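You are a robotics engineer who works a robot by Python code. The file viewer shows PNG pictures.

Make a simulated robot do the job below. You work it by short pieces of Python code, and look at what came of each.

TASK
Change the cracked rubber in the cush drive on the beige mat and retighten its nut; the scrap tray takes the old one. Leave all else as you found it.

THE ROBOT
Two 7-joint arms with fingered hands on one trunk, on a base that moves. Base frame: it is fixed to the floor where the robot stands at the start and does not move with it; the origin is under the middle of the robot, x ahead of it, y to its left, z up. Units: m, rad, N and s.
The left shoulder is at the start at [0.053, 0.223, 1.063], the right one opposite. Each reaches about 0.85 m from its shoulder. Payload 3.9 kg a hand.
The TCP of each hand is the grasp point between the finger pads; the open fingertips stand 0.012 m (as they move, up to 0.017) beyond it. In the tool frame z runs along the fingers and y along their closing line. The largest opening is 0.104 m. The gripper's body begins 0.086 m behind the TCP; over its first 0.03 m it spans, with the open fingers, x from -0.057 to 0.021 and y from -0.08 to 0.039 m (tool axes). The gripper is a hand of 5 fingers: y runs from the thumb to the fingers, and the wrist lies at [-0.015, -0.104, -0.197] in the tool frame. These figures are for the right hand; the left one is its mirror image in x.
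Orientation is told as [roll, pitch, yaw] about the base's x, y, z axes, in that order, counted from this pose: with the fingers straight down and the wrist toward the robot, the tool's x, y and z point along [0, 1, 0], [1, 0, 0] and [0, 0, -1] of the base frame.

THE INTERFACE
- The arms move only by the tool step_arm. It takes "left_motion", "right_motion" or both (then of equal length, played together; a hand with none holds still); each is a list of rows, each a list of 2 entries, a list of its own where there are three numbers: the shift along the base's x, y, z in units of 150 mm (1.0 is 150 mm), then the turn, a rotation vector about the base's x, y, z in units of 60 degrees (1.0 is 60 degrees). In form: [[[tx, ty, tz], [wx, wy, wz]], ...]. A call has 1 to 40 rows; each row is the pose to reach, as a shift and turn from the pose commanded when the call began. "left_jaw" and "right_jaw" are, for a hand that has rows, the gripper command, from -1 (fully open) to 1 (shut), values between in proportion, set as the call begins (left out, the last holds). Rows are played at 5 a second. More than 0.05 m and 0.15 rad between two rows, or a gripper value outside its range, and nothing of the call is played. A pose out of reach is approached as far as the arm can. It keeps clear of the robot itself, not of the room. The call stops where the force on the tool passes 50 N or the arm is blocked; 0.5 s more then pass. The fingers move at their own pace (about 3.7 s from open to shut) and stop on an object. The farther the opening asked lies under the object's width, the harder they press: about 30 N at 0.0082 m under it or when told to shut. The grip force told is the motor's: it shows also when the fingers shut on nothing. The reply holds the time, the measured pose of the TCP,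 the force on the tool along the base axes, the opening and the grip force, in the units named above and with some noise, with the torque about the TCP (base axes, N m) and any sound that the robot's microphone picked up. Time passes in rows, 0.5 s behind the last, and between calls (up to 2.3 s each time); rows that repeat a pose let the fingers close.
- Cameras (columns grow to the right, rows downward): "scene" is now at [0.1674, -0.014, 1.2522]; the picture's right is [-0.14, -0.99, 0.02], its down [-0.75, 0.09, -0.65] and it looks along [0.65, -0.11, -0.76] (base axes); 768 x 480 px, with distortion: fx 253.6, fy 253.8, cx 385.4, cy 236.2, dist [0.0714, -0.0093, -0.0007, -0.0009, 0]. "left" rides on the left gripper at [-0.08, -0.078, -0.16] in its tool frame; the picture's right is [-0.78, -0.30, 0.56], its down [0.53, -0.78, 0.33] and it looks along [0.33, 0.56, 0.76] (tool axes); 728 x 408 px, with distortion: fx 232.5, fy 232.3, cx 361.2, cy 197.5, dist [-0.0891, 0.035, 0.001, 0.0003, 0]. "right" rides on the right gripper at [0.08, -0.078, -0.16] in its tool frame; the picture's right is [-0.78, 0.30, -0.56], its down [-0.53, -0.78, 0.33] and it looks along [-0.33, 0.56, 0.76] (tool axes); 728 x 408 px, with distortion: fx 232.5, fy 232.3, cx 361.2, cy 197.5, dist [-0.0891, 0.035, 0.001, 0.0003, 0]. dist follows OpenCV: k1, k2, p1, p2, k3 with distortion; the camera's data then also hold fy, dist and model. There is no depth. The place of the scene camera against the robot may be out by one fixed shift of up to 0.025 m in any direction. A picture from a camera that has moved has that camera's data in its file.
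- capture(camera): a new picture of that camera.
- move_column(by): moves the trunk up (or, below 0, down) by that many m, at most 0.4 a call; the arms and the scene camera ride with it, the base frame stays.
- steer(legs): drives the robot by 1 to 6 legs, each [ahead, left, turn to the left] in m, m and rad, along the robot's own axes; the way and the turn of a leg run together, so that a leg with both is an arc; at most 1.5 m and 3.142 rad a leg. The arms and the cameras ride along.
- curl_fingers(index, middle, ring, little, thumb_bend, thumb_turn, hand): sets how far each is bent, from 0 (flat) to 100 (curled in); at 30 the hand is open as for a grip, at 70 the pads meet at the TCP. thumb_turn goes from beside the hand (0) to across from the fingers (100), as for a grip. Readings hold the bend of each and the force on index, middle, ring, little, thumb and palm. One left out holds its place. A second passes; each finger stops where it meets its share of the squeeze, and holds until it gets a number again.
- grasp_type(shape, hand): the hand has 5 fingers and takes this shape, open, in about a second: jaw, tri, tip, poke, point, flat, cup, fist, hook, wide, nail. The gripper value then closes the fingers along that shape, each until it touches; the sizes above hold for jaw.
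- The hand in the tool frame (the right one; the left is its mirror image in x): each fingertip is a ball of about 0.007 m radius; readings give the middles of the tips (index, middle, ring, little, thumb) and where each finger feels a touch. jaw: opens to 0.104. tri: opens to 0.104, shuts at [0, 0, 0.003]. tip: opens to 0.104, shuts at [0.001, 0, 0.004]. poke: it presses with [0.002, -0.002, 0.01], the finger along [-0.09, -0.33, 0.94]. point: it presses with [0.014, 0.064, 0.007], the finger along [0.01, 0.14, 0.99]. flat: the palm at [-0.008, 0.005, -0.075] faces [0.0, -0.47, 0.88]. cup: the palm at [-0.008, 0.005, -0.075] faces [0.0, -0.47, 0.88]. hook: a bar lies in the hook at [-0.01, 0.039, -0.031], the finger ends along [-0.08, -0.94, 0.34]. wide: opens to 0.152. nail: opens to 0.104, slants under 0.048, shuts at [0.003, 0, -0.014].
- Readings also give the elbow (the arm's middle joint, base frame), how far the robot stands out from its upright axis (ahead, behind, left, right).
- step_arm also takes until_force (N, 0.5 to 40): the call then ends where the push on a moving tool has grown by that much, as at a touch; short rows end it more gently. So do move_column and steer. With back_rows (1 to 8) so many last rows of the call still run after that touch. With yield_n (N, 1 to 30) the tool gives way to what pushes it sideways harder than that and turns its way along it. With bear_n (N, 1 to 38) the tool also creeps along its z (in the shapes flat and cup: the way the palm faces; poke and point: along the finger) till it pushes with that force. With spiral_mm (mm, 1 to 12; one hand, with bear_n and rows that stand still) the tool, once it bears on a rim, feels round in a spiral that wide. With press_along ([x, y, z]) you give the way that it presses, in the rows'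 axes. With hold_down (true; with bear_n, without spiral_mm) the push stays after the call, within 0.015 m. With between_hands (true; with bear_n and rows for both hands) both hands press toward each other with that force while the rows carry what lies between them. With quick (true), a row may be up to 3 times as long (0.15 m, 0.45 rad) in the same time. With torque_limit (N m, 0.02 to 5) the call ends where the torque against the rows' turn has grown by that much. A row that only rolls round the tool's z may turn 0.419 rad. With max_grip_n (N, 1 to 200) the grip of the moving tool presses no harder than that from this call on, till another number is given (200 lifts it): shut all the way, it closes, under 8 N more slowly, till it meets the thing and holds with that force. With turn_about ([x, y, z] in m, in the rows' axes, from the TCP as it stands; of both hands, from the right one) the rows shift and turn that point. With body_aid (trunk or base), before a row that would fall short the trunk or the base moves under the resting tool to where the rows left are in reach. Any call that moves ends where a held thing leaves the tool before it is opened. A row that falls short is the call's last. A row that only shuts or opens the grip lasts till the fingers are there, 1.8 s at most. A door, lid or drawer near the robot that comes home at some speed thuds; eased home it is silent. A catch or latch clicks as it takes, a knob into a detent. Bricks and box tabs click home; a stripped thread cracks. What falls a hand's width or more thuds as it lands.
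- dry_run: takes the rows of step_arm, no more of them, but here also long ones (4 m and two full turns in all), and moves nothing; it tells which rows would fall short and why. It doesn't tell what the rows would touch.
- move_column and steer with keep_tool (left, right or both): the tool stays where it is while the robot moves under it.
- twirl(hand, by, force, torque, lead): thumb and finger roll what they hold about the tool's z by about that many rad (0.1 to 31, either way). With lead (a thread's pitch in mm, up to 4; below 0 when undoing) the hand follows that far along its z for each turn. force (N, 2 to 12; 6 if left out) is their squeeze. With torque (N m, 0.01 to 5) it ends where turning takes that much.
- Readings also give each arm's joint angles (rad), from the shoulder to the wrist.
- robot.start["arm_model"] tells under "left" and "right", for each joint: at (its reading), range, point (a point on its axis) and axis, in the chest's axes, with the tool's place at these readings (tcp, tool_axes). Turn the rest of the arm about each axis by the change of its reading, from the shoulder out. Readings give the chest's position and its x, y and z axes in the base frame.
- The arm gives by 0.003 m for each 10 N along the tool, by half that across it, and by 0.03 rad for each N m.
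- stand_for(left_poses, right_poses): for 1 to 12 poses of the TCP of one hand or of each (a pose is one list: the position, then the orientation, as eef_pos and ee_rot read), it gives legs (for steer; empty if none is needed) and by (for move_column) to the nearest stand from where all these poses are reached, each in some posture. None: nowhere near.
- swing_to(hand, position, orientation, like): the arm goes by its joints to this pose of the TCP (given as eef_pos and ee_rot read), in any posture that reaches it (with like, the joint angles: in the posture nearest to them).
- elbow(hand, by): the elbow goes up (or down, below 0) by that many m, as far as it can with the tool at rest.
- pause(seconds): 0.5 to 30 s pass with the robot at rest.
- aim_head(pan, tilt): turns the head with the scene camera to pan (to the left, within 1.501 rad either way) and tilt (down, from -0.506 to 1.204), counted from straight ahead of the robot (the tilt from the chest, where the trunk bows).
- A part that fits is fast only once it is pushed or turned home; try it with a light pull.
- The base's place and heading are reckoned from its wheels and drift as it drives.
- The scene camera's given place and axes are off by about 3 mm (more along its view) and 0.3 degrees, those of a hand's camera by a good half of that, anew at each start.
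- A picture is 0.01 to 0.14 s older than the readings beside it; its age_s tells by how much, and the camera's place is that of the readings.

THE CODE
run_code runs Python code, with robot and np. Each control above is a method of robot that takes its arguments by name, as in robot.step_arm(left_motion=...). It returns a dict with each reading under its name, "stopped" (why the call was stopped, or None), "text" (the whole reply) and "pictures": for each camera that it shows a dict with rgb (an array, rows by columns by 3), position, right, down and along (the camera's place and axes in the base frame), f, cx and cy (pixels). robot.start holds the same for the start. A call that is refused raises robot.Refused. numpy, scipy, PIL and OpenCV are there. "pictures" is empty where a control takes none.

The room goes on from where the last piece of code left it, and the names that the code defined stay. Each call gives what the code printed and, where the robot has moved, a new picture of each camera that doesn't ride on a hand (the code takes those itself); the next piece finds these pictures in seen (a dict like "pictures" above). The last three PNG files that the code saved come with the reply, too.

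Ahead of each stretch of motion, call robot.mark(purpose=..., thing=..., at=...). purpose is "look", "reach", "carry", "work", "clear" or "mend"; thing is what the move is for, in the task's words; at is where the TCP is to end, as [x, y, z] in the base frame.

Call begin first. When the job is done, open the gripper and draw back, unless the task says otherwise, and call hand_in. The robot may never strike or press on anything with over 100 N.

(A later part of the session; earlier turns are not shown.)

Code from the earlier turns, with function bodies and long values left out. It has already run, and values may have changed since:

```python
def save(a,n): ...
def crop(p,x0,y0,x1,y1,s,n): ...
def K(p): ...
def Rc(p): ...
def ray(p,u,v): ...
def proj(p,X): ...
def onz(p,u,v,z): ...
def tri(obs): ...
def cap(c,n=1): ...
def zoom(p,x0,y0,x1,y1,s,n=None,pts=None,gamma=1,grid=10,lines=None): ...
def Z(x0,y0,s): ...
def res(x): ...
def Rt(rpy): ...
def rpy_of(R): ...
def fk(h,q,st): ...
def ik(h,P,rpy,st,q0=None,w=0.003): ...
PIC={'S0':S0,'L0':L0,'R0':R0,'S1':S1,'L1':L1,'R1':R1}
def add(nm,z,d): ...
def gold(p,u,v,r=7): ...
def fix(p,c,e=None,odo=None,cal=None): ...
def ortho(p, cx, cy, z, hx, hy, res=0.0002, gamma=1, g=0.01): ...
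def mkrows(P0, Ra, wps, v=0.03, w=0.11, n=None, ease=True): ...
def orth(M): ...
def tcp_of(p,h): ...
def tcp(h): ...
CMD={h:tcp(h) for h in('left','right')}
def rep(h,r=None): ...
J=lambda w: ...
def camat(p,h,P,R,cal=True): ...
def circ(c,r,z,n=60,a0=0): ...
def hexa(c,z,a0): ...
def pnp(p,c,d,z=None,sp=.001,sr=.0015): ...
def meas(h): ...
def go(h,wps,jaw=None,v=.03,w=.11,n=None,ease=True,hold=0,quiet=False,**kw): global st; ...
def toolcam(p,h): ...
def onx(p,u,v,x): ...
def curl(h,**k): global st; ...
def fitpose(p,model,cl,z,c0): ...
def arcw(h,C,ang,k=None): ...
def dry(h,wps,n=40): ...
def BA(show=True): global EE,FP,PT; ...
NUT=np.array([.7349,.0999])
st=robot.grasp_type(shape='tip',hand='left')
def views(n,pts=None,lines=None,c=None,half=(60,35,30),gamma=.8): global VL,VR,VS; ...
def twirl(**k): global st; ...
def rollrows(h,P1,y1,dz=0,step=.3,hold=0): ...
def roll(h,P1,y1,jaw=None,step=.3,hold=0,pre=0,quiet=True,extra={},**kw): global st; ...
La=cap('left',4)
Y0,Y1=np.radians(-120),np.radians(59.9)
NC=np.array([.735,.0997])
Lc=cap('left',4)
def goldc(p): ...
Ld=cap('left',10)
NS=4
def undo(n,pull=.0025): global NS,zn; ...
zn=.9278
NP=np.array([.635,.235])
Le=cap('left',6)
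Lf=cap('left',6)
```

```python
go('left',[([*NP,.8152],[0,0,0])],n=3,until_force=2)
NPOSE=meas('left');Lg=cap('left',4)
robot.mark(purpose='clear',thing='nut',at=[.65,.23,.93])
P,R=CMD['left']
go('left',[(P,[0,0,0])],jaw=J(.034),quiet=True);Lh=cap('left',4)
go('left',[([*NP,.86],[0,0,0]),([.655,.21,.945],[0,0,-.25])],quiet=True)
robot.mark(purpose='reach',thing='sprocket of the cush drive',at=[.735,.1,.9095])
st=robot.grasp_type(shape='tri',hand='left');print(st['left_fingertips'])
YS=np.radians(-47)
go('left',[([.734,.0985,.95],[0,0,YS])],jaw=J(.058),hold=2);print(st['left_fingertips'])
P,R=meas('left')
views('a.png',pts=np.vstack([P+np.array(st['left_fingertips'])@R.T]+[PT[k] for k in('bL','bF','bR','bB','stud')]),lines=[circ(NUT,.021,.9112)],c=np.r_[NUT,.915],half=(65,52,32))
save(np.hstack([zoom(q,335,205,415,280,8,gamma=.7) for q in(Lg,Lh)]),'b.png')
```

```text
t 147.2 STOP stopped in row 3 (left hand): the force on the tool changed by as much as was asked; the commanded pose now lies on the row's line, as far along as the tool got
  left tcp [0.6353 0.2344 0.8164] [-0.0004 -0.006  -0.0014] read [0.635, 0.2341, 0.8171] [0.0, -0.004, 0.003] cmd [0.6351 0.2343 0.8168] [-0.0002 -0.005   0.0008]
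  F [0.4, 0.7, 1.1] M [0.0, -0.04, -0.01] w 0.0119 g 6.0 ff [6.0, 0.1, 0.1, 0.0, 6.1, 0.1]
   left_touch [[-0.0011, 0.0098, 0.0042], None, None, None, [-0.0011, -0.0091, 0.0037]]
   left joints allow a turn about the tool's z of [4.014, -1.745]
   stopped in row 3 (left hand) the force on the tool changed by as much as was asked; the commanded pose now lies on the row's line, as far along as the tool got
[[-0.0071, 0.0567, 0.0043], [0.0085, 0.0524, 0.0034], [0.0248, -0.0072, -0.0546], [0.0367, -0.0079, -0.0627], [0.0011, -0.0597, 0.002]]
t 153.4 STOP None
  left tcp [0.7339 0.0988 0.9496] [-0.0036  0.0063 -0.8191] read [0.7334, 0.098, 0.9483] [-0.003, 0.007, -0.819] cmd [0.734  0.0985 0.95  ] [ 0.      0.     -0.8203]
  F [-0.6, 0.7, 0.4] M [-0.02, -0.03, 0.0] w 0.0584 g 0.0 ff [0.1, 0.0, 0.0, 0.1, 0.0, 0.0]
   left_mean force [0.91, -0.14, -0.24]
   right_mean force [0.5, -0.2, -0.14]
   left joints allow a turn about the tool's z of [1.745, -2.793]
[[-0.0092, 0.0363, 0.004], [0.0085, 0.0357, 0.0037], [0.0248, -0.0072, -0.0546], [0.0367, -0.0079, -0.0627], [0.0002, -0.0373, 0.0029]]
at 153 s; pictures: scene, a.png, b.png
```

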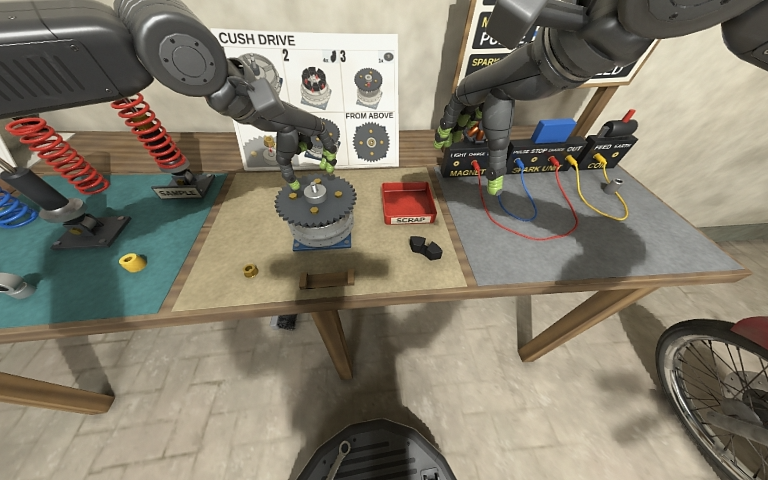

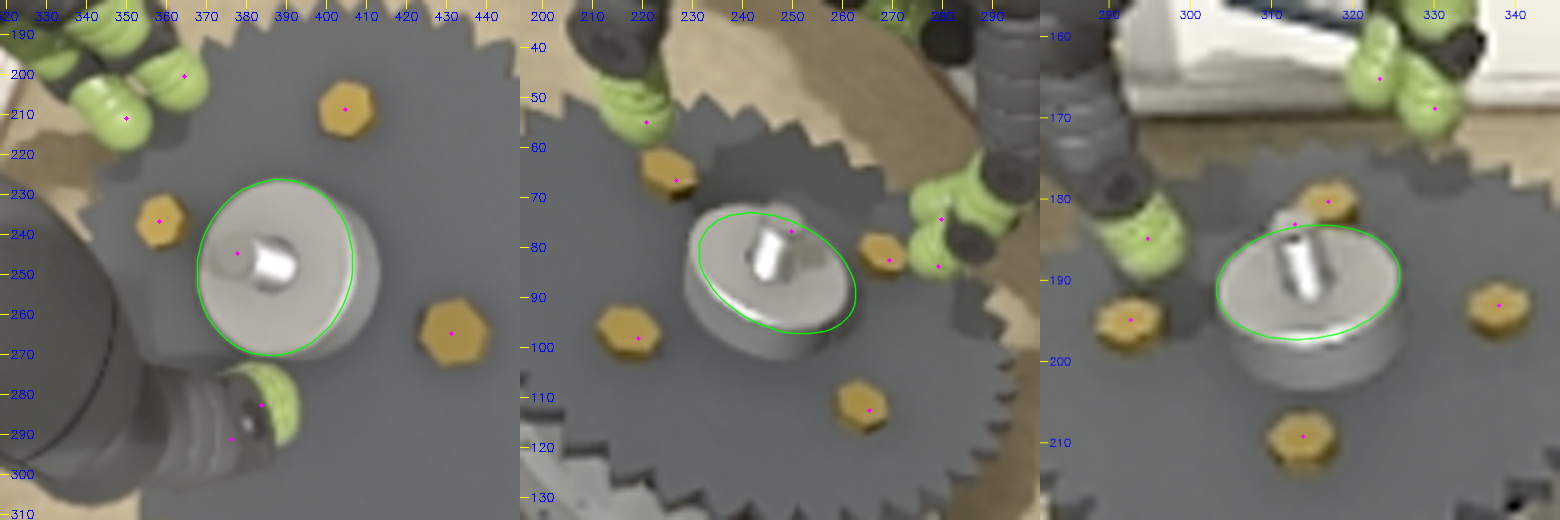

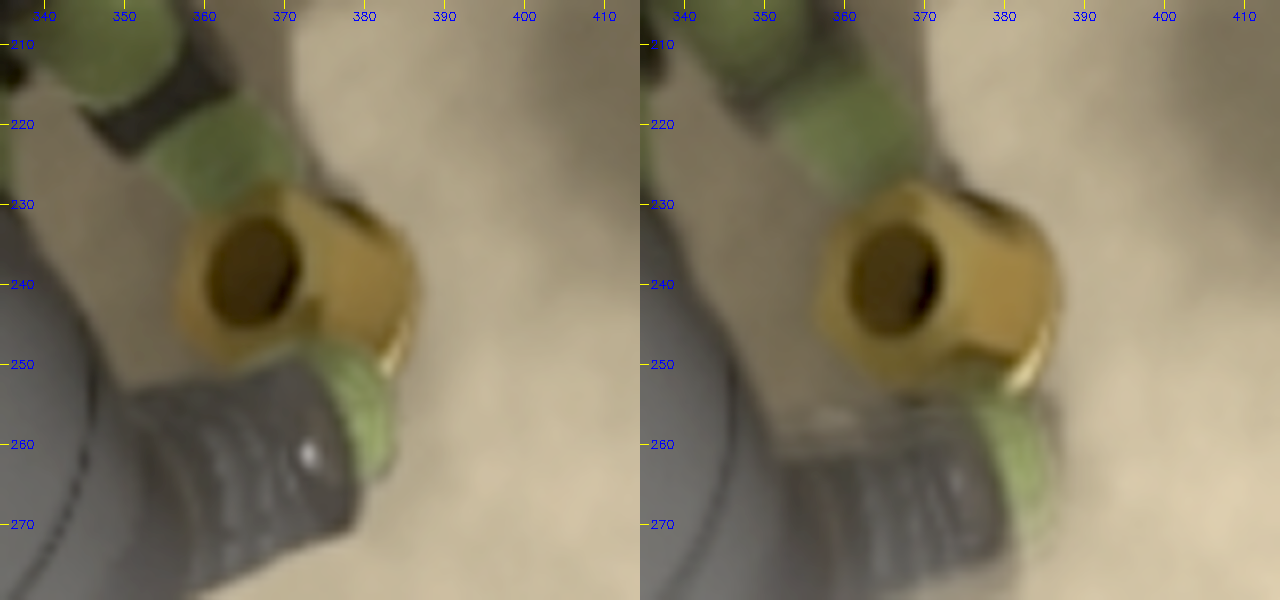

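```python
CMD['left']=(np.array([.7338,.0986,.9492]),Rt([-.0033,.0065,-.819]))
SB=np.array([.7349,.0999,.909])
go('left',[(SB+[0,0,.012],[0,0,YS]),(SB,[0,0,YS])],v=.008,until_force=4)
go('left',[(CMD['left'][0],[0,0,YS])],jaw=1,max_grip_n=16,hold=2);print(st['left_fingertips'])
SBP=meas('left');SBC=CMD['left'];Ls0=cap('left',6);Rs0=cap('right',6);Ss0=cap('scene',6)
robot.mark(purpose='carry',thing='sprocket off the hub',at=[.76,.275,.87])
go('left',[(SBC[0]+[0,0,.012],[0,0,YS])],n=4,until_force=15,hold=2);print(st['left_fingertips'])
views('a.png',lines=[circ(NUT,.021,.9232)],c=np.r_[NUT,.915],half=(95,75,48))
```

```text
t 155.6 STOP None
  left tcp [0.7341 0.0998 0.9082] [-0.0004  0.0008 -0.8202] read [0.7353, 0.1001, 0.9088] [0.002, 0.0, -0.82] cmd [0.7349 0.0999 0.909 ] [ 0.      0.     -0.8203]
  F [-0.6, 0.6, 0.0] M [-0.01, -0.02, -0.03] w 0.0585 g 0.1 ff [0.0, 0.3, 0.0, 0.1, 0.1, 0.0]
   left joints allow a turn about the tool's z of [1.745, -2.967]
t 158.4 STOP None
  left tcp [0.7344 0.0995 0.9083] [-0.001   0.0011 -0.821 ] read [0.7356, 0.0998, 0.909] [0.0, 0.0, -0.82] cmd [0.7349 0.0999 0.909 ] [ 0.      0.     -0.8203]
  F [0.7, -0.5, -0.4] M [-0.09, 0.01, 0.0] w 0.0315 g 15.6 ff [9.9, 7.0, 0.0, 0.0, 14.9, 0.1]
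   left_mean force [0.66, -0.62, 0.11]
   left_touch [[-0.0079, 0.0195, 0.0051], [0.0076, 0.0161, 0.0041], None, None, [-0.0004, -0.0215, 0.0032]]
   right_mean force [-0.09, -0.08, -0.02]
   left joints allow a turn about the tool's z of [1.745, -2.967]
[[-0.0093, 0.0235, 0.0038], [0.0086, 0.0215, 0.0038], [0.0252, -0.0054, -0.0651], [0.0373, -0.0058, -0.0695], [0.0006, -0.0268, 0.0024]]
t 159.8 STOP None
  left tcp [0.7356 0.1005 0.9219] [ 0.0022  0.0007 -0.8198] read [0.7365, 0.0999, 0.9218] [0.002, 0.001, -0.817] cmd [0.7349 0.0999 0.921 ] [ 0.      0.     -0.8203]
  F [0.8, 0.4, -9.2] M [-0.03, 0.0, 0.03] w 0.0303 g 15.3 ff [8.6, 6.5, 0.0, 0.1, 14.2, 0.0]
   left_mean force [0.38, -0.55, -10.12]
   left_touch [[-0.009, 0.0194, 0.0052], [0.0069, 0.0173, 0.0041], None, None, [-0.0015, -0.0212, 0.0033]]
   right_mean force [0.02, 0.16, 0.15]
   left joints allow a turn about the tool's z of [1.745, -2.967]
[[-0.0086, 0.0237, 0.005], [0.0086, 0.0215, 0.0038], [0.0246, -0.0032, -0.0663], [0.0373, -0.0058, -0.0695], [-0.0012, -0.0255, 0.0032]]
at 160 s; pictures: scene, a.png
```

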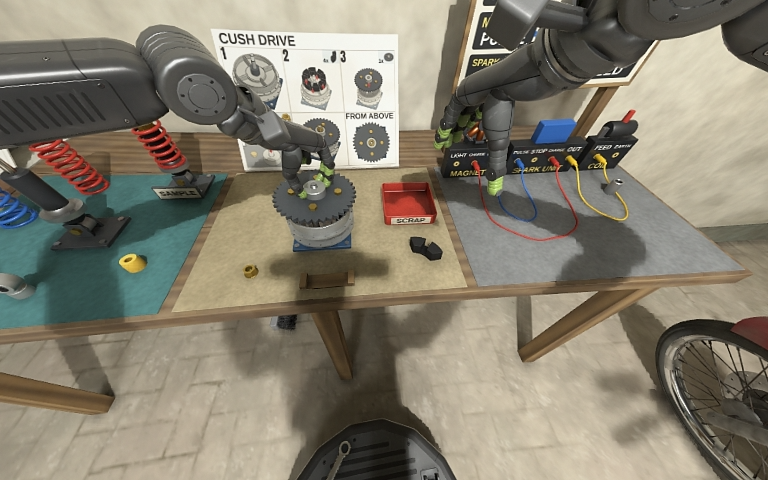

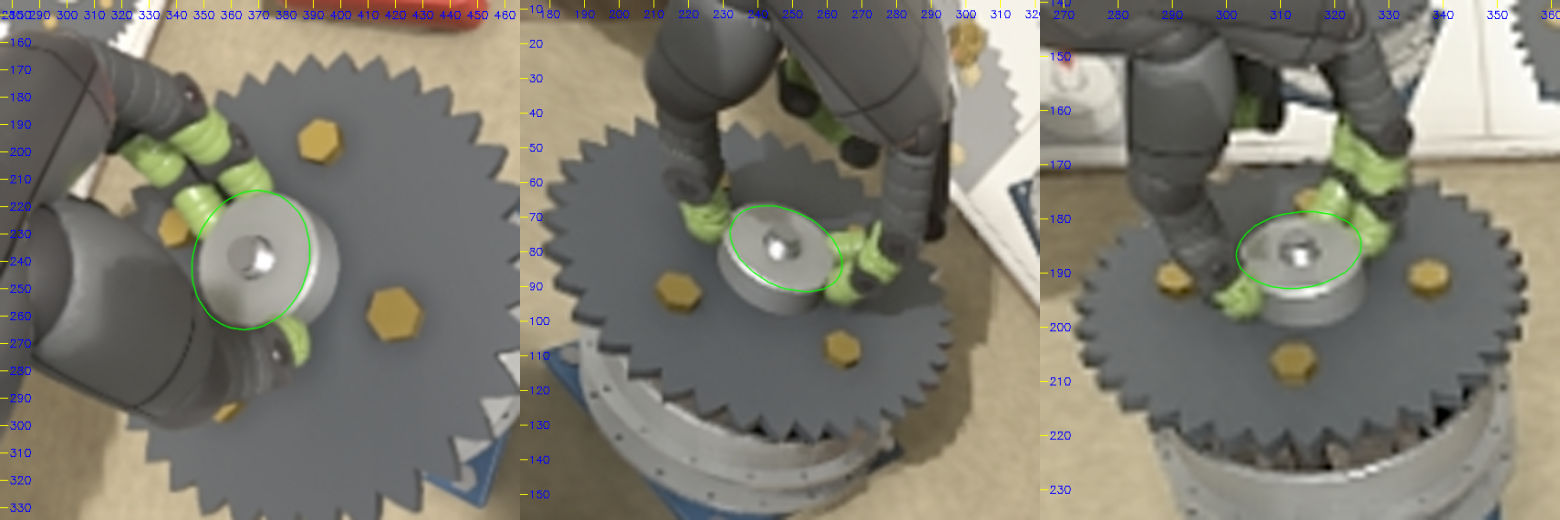

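```python
go('left',[(SBC[0]+[0,0,.013],[0,0,YS])],jaw=1,max_grip_n=24,hold=1);print(st['left_fingertips'])
if st['left_gripper_force']>14:
    go('left',[(SBC[0]+[-.0005,0,.085],[0,0,YS])],v=.01,hold=2);print(st['left_fingertips'])
views('a.png',lines=[circ(NUT,.021,.9112+.085)],c=np.r_[NUT,.95],half=(110,100,60))
zoom(VS,255,120,375,255,10,'b.png',gamma=.7)
zoom(VR,160,20,330,180,8,'c.png',gamma=.7)
```

```text
t 160.5 STOP None
  left tcp [0.7355 0.1001 0.9225] [ 0.0013  0.0013 -0.8183] read [0.735, 0.0995, 0.9227] [0.002, 0.001, -0.817] cmd [0.7349 0.0999 0.922 ] [ 0.      0.     -0.8203]
  F [-0.2, -0.9, -9.5] M [-0.02, -0.04, 0.03] w 0.0283 g 24.1 ff [12.2, 10.1, 0.1, 0.0, 21.7, 0.0]
   left_touch [[-0.0088, 0.019, 0.004], [0.0069, 0.0174, 0.004], None, None, [0.0002, -0.0208, 0.0034]]
   left joints allow a turn about the tool's z of [1.745, -2.967]
[[-0.0087, 0.0243, 0.0039], [0.0086, 0.0215, 0.0038], [0.0246, -0.0032, -0.0663], [0.0373, -0.0058, -0.0695], [-0.0002, -0.0249, 0.0031]]
t 163.0 STOP None
  left tcp [0.7345 0.0995 0.9952] [-0.0002 -0.0008 -0.8199] read [0.7339, 0.101, 0.9937] [0.001, 0.001, -0.819] cmd [0.7344 0.0999 0.994 ] [ 0.      0.     -0.8203]
  F [0.6, 0.3, -8.8] M [-0.03, 0.0, 0.02] w 0.0278 g 24.2 ff [12.0, 10.8, 0.0, 0.0, 22.0, 0.0]
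   left_mean force [-0.13, 0.29, -9.76]
   left_touch [[-0.0085, 0.0194, 0.0037], [0.0076, 0.0166, 0.0048], None, None, [0.0001, -0.0199, 0.003]]
   right_mean force [-0.01, 0.19, 0.39]
   left joints allow a turn about the tool's z of [1.571, -2.618]
[[-0.008, 0.0237, 0.0036], [0.0086, 0.0215, 0.0038], [0.0246, -0.0032, -0.0663], [0.0373, -0.0058, -0.0695], [-0.0002, -0.0249, 0.0031]]
at 163 s; pictures: scene, a.png, b.png, c.png
```

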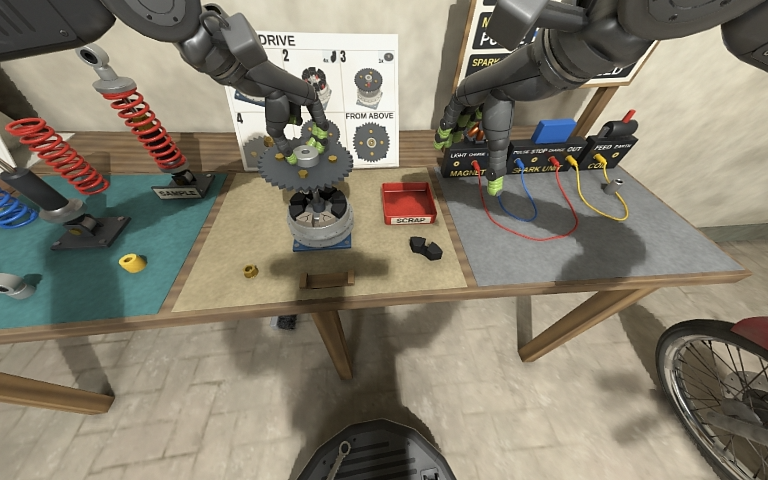

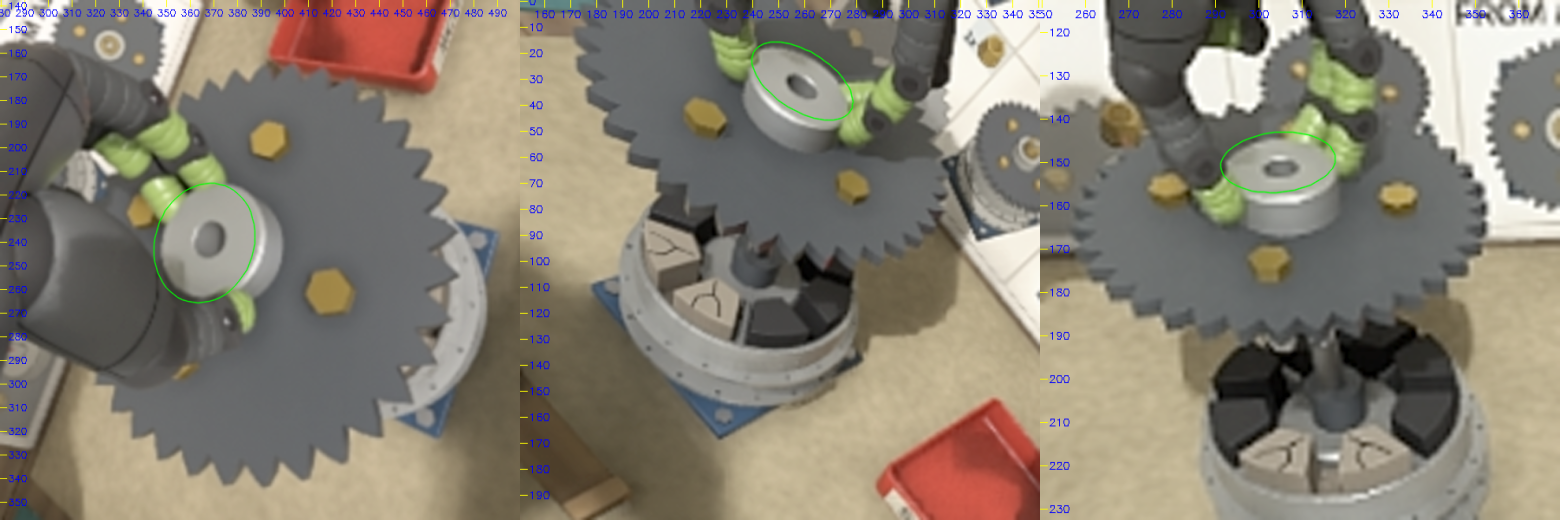

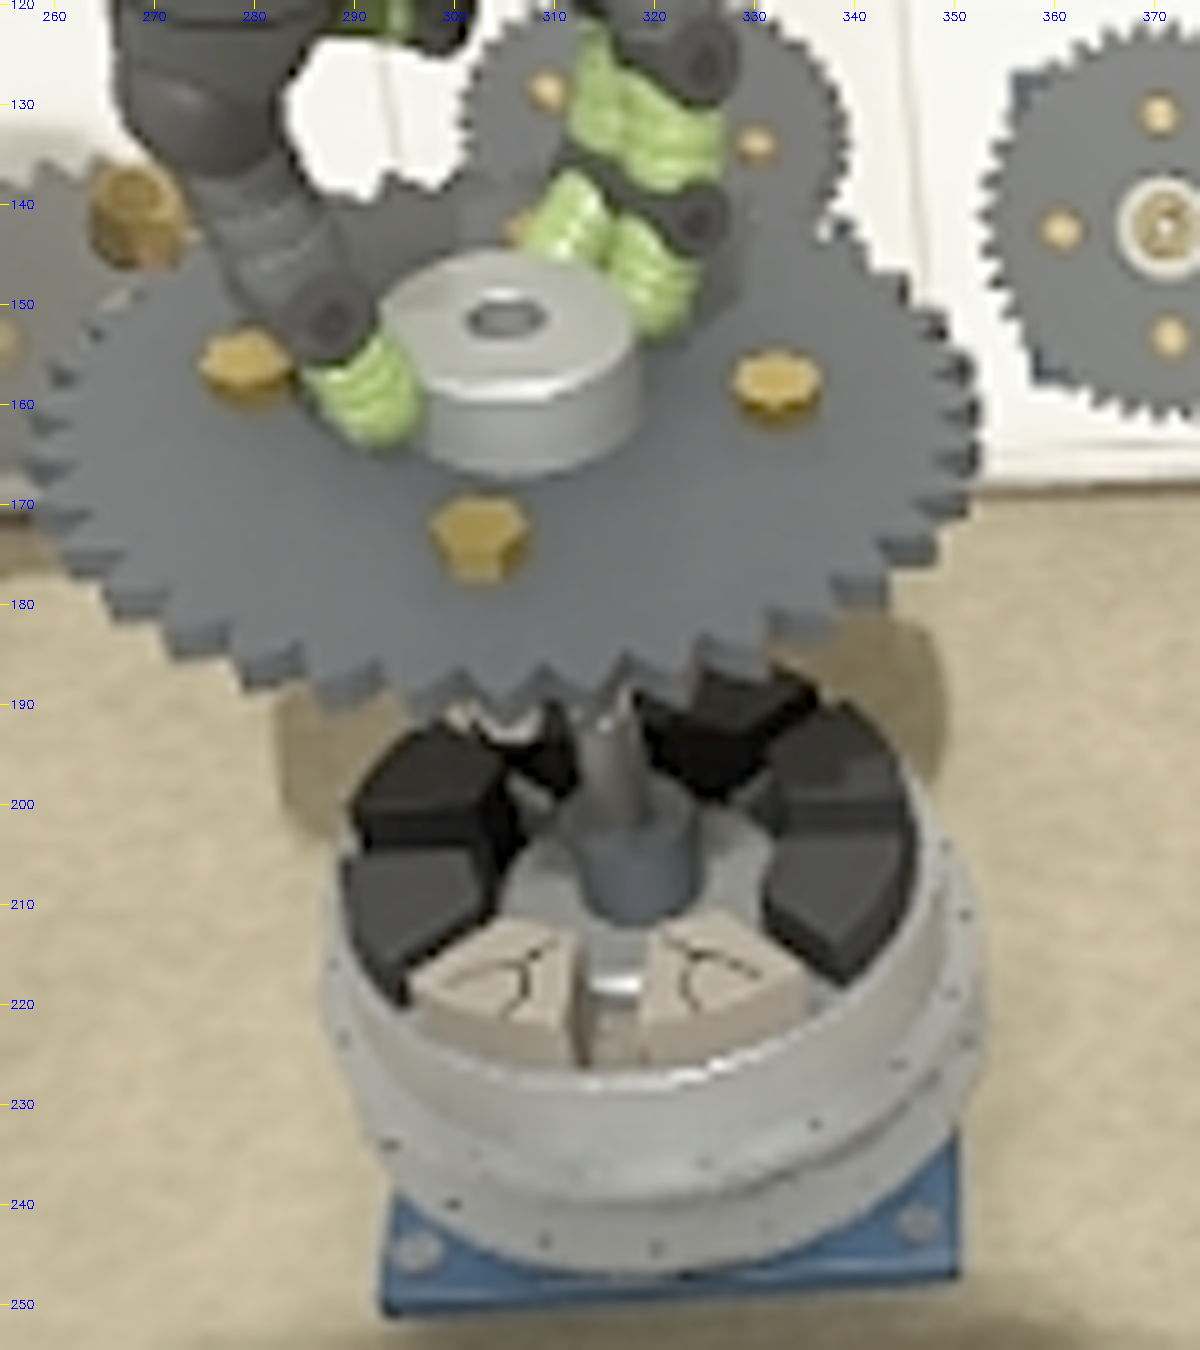

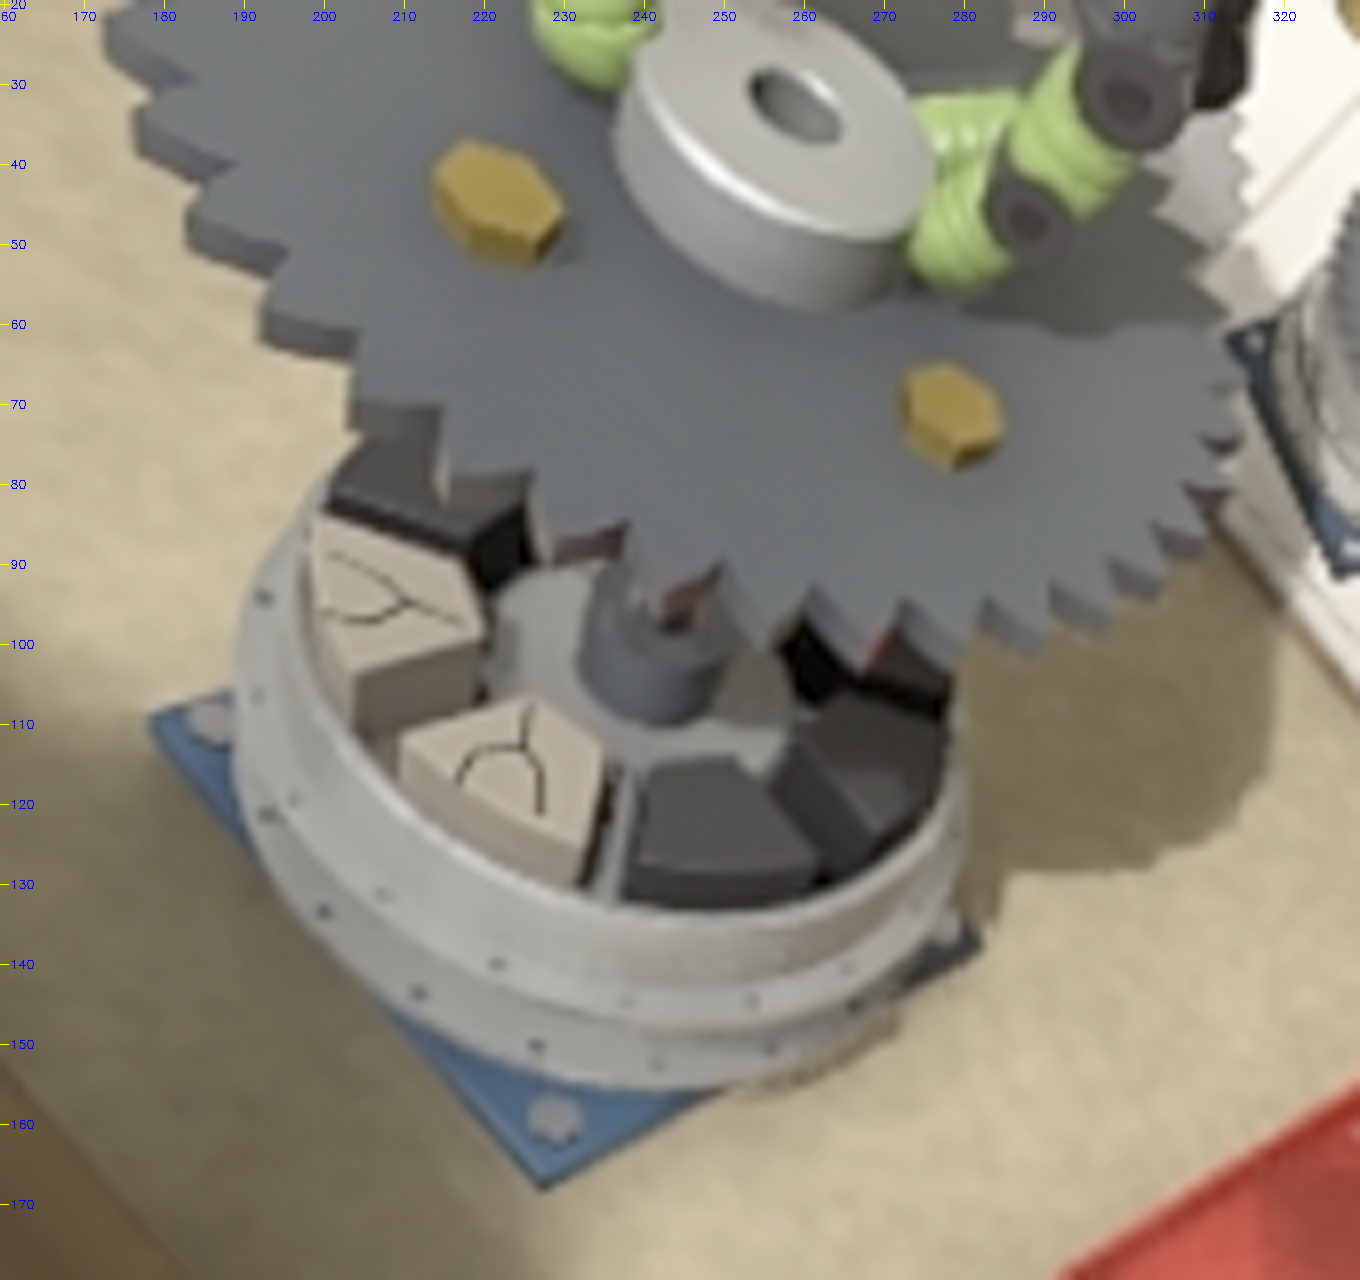

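```python
Ls1,Rs1,Ss1=VL,VR,VS
SPK=np.array([.765,.275])
wp=[([.745,.17,.997],[0,0,YS]),([.76,.255,.98],[0,0,YS]),([*SPK,.945],[0,0,YS]),([*SPK,.865],[0,0,YS])]
if 'every row' in dry('left',wp+[([*SPK,.835],[0,0,YS])],20):
    go('left',wp,v=.02)
    if not st['stopped']: go('left',[([*SPK,.835],[0,0,YS])],v=.004,ease=False,until_force=5,hold=2)
Sa,Ra_,La_=cap('scene',10),cap('right',10),cap('left',6)
zoom(Sa,275,160,365,255,14,'a.png',gamma=.7)
zoom(Ra_,175,60,295,175,11,'b.png',gamma=.7)
zoom(La_,0,0,728,408,2,'c.png',grid=50)
```

```text
every row is in reach
left fingertips at the last pose, as now bent (base frame): [[0.776, 0.251, 0.832], [0.786, 0.265, 0.832], [0.781, 0.294, 0.902], [0.788, 0.304, 0.906], [0.748, 0.293, 0.832]]
t 167.9 STOP None
  left tcp [0.7654 0.2737 0.8663] [ 0.0015 -0.0007 -0.82  ] read [0.7659, 0.2749, 0.8661] [0.001, 0.001, -0.819] cmd [0.765 0.275 0.865] [ 0.      0.     -0.8203]
  F [-0.7, 0.5, -9.9] M [0.0, 0.03, -0.02] w 0.0279 g 23.6 ff [12.3, 10.4, 0.1, 0.0, 22.4, 0.0]
   left_touch [[-0.0079, 0.0178, 0.0043], [0.0073, 0.0168, 0.0037], None, None, [0.0002, -0.0211, 0.0027]]
   left joints allow a turn about the tool's z of [1.571, -3.316]
t 169.8 STOP stopped in row 7 (left hand): the force on the tool changed by as much as was asked; the commanded pose now lies on the row's line, as far along as the tool got
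  left tcp [0.7655 0.2751 0.8473] [-0.0002 -0.0043 -0.8196] read [0.7654, 0.2738, 0.8467] [0.0, -0.001, -0.819] cmd [0.7655 0.2744 0.847 ] [-0.0001 -0.0026 -0.8193]
  F [-0.1, 0.7, -6.9] M [-0.12, -0.06, 0.0] w 0.0277 g 24.1 ff [13.8, 9.3, 0.0, 0.0, 23.6, 0.1]
   left_touch [[-0.0088, 0.0191, 0.0036], [0.0076, 0.0162, 0.0039], None, None, [0.0003, -0.0219, 0.003]]
   left joints allow a turn about the tool's z of [1.571, -3.316]
   stopped in row 7 (left hand) the force on the tool changed by as much as was asked; the commanded pose now lies on the row's line, as far along as the tool got
at 170 s; pictures: scene, a.png, b.png, c.png
```

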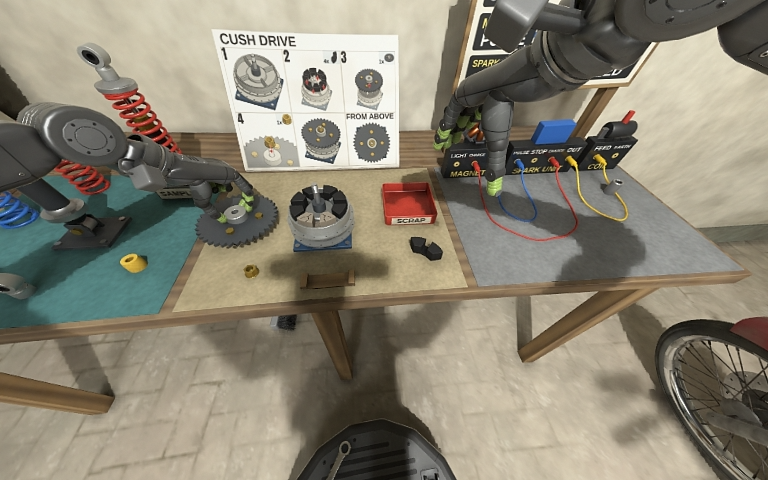

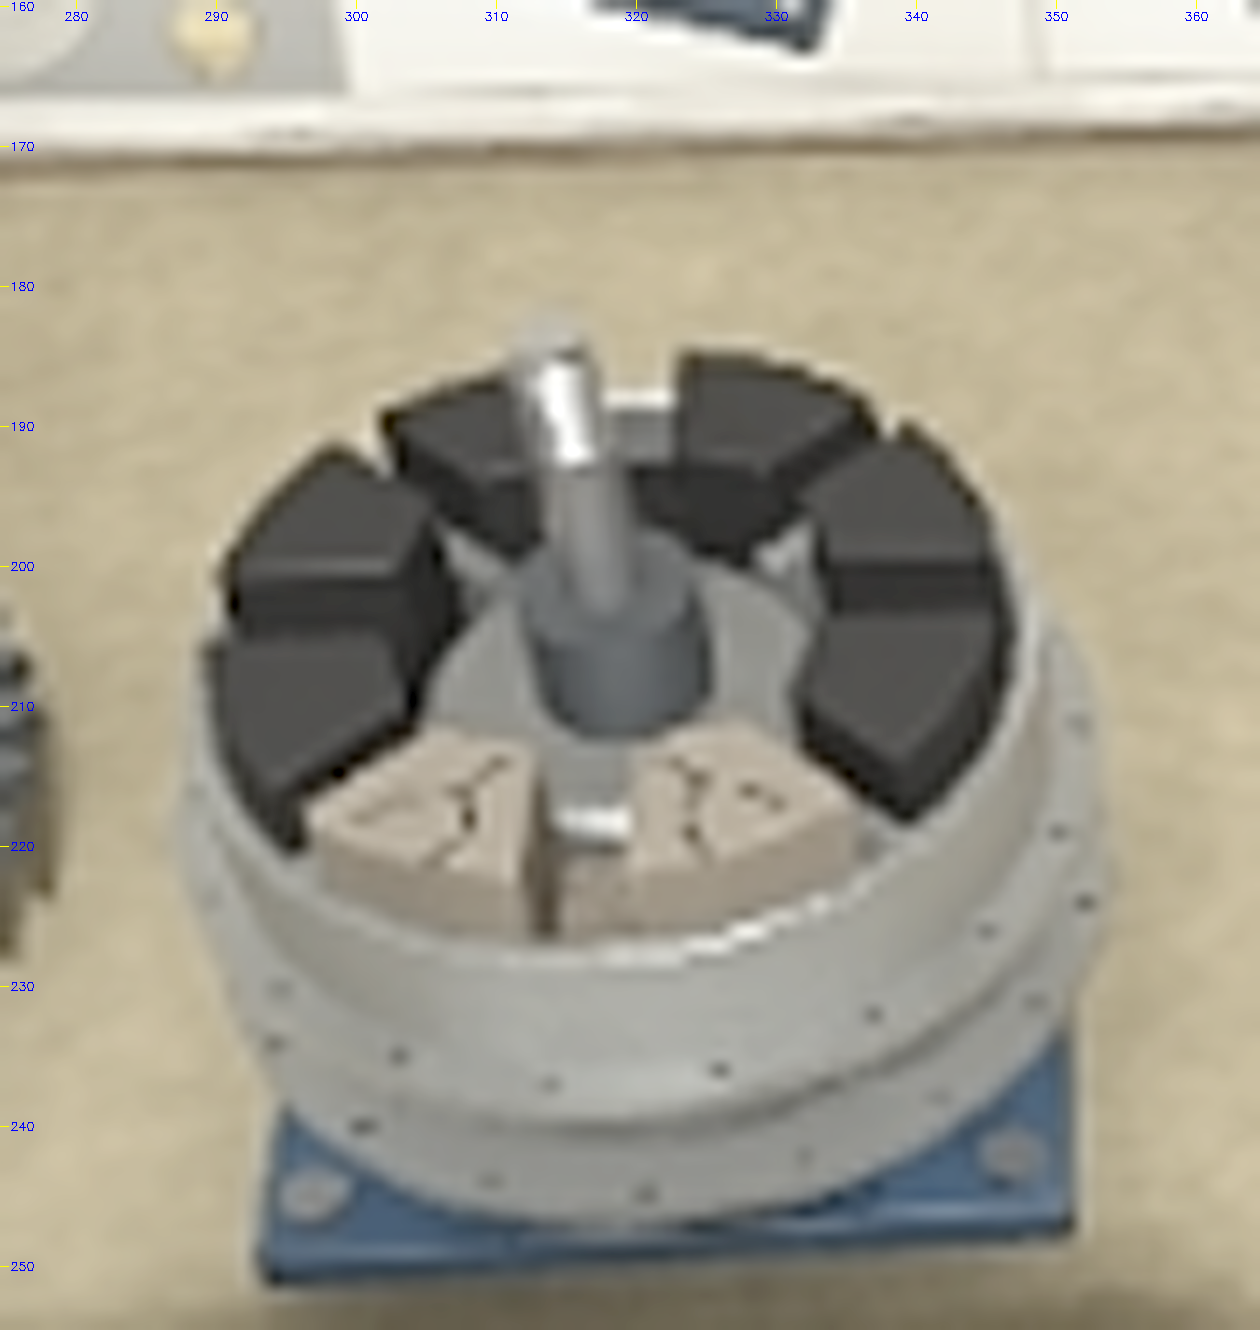

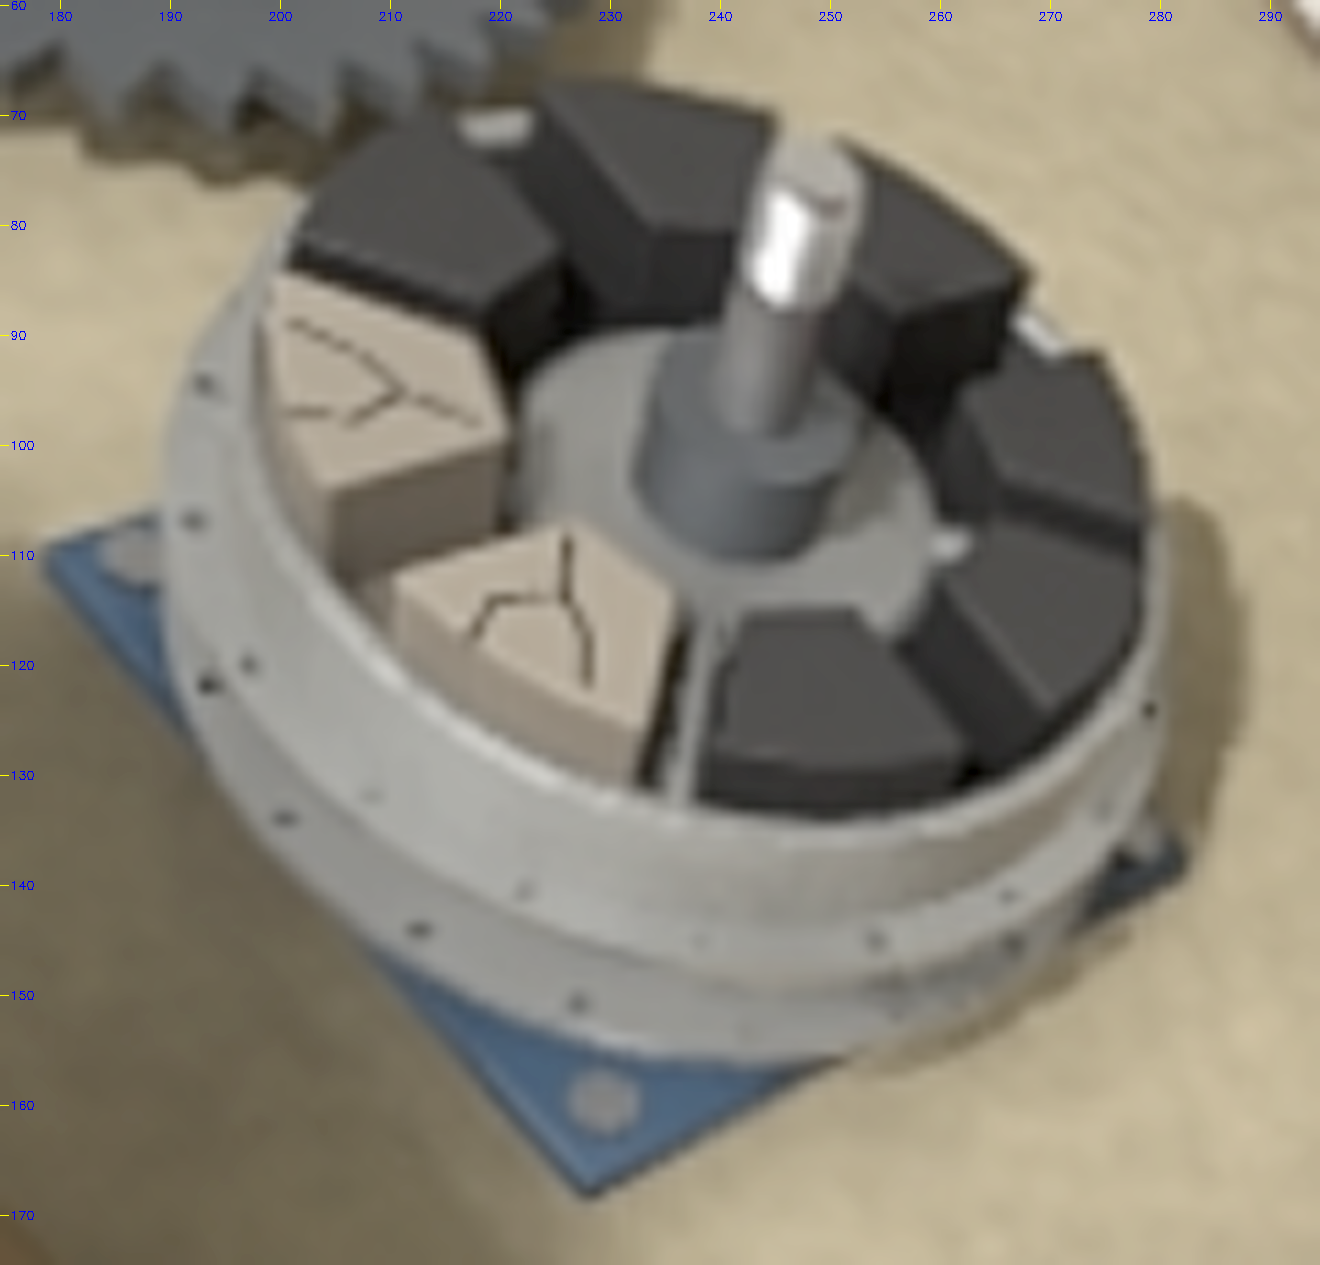

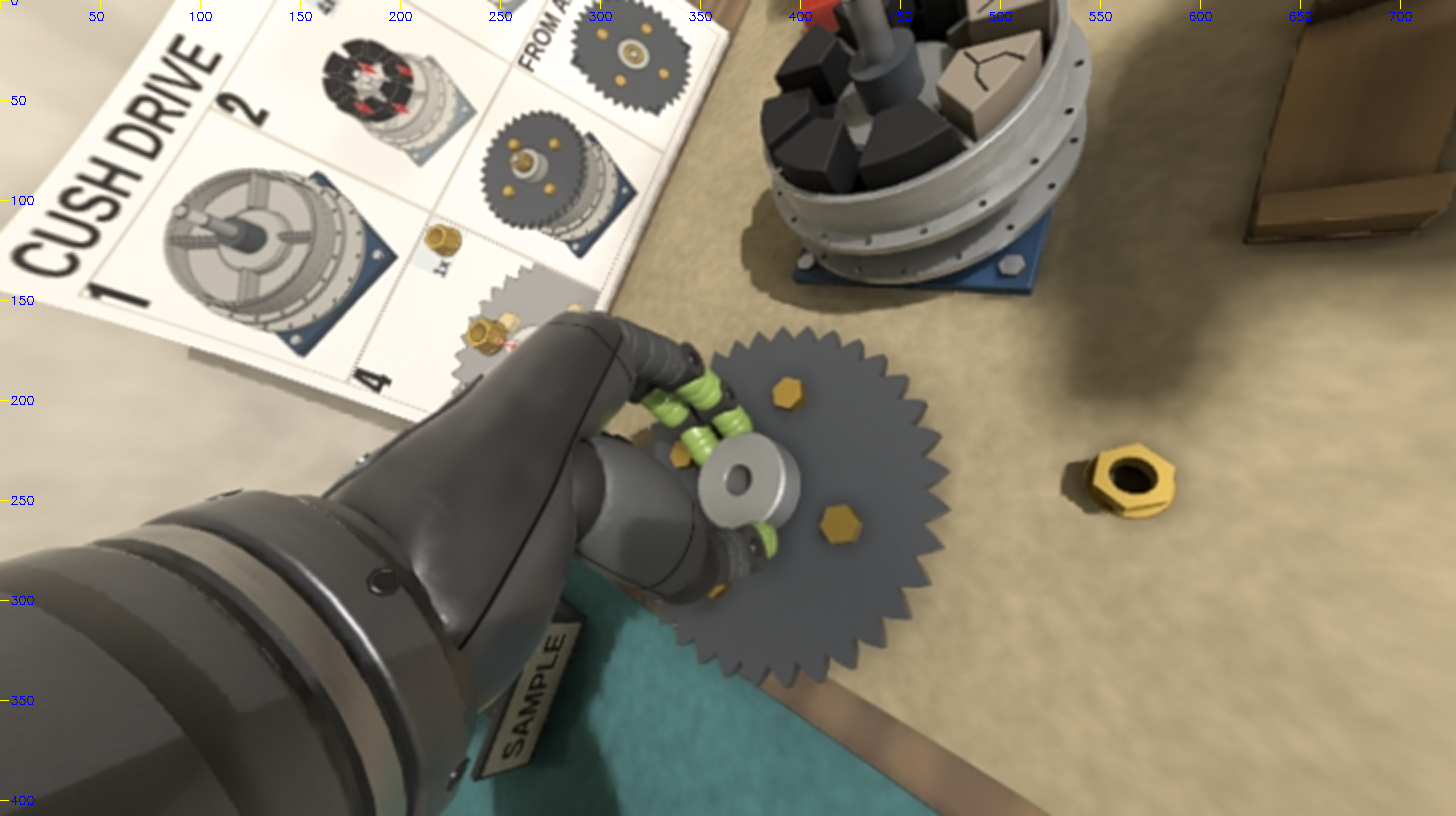

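```python
PIC.update(S30=Sa,R30=Ra_,L30=La_)
add('S30',Z(275,160,14),{'Po1':(305,818),'Po2':(518,880),'Pi1':(432,730),'Pi2':(533,747),'Qi2':(635,742),'Qi1':(730,720),'Qo1':(855,800),'Qo2':(630,878),'stud':(549,333),'sL':(313,1193),'sR':(1012,1153)})
add('R30',Z(175,60,11),{'Po1':(270,272),'Po2':(326,490),'Pi1':(472,326),'Pi2':(510,437),'Qi2':(572,516),'Qi1':(678,592),'Qo1':(638,732),'Qo2':(392,575),'stud':(818,170),'sR':(603,1099),'plateR':(588,1200)})
add('L30',Z(0,0,2),{'Po1':(972,112),'Po2':(1041,31),'Pi1':(936,84),'sL':(1011,265),'plateL':(1034,294)})
BA(False)
for k in PT:
    if k[0] in 'PQ' or k=='stud':
        d=PT[k][:2]-PT['stud'][:2];print(k,PT[k],round(np.linalg.norm(d),4),round(np.degrees(np.arctan2(d[1],d[0]))%360,1))
zt=np.mean([PT[k][2] for k in PT if k[0] in'PQ']);HC=PT['stud'][:2]
save(np.hstack([ortho(FP[n],.72,.1,zt,.06,.05,.0002,gamma=.7) for n in('S30','R30','L30')]),'a.png')
zoom(FP['R30'],175,60,295,175,11,'b.png',gamma=.7,lines=[circ(HC,.062,zt-.012),circ(HC,.028,zt-.012),circ(HC,.0125,zt+.002),circ(HC,.0125,zt-.012)])
zoom(FP['L30'],370,0,555,150,8,'c.png',gamma=.7,lines=[circ(HC,.062,zt-.012),circ(HC,.028,zt-.012),circ(HC,.0125,zt+.002),circ(HC,.0125,zt-.012)])
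```

```text
{'S': array([ 0.0051,  0.0158,  0.0098, -0.0017,  0.0028,  0.0001]), 'L': array([ 0.    ,  0.0004, -0.    ,  0.0001, -0.0008,  0.0018]), 'R': array([-0.0007,  0.0001,  0.0034, -0.0007, -0.0002, -0.0016])} [ 0.0007  0.0017 -0.0029] 113.37450492937857 184
{'L0': 0.35, 'L1': 0.3, 'L16': 0.24, 'L2': 0.24, 'L30': 0.22, 'R0': 0.33, 'R1': 0.4, 'R16': 0.7, 'R30': 0.49, 'S0': 0.35, 'S1': 0.45, 'S16': 0.56, 'S30': 0.31}
Pi1 [0.709  0.1238 0.8831] 0.0349 137.4
Pi2 [0.7045 0.1098 0.8813] 0.0317 162.3
Po1 [0.6945 0.1398 0.8822] 0.0565 135.4
Po2 [0.6795 0.111  0.8819] 0.0563 168.9
Qi1 [0.7091 0.0834 0.8789] 0.0306 213.3
Qi2 [0.7024 0.0959 0.8829] 0.0326 187.5
Qo1 [0.6886 0.0666 0.8823] 0.057 216.0
Qo2 [0.6773 0.0968 0.8831] 0.0575 183.3
stud [0.7347 0.1001 0.9277] 0.0 0.0
at 170 s; pictures: a.png, b.png, c.png
```

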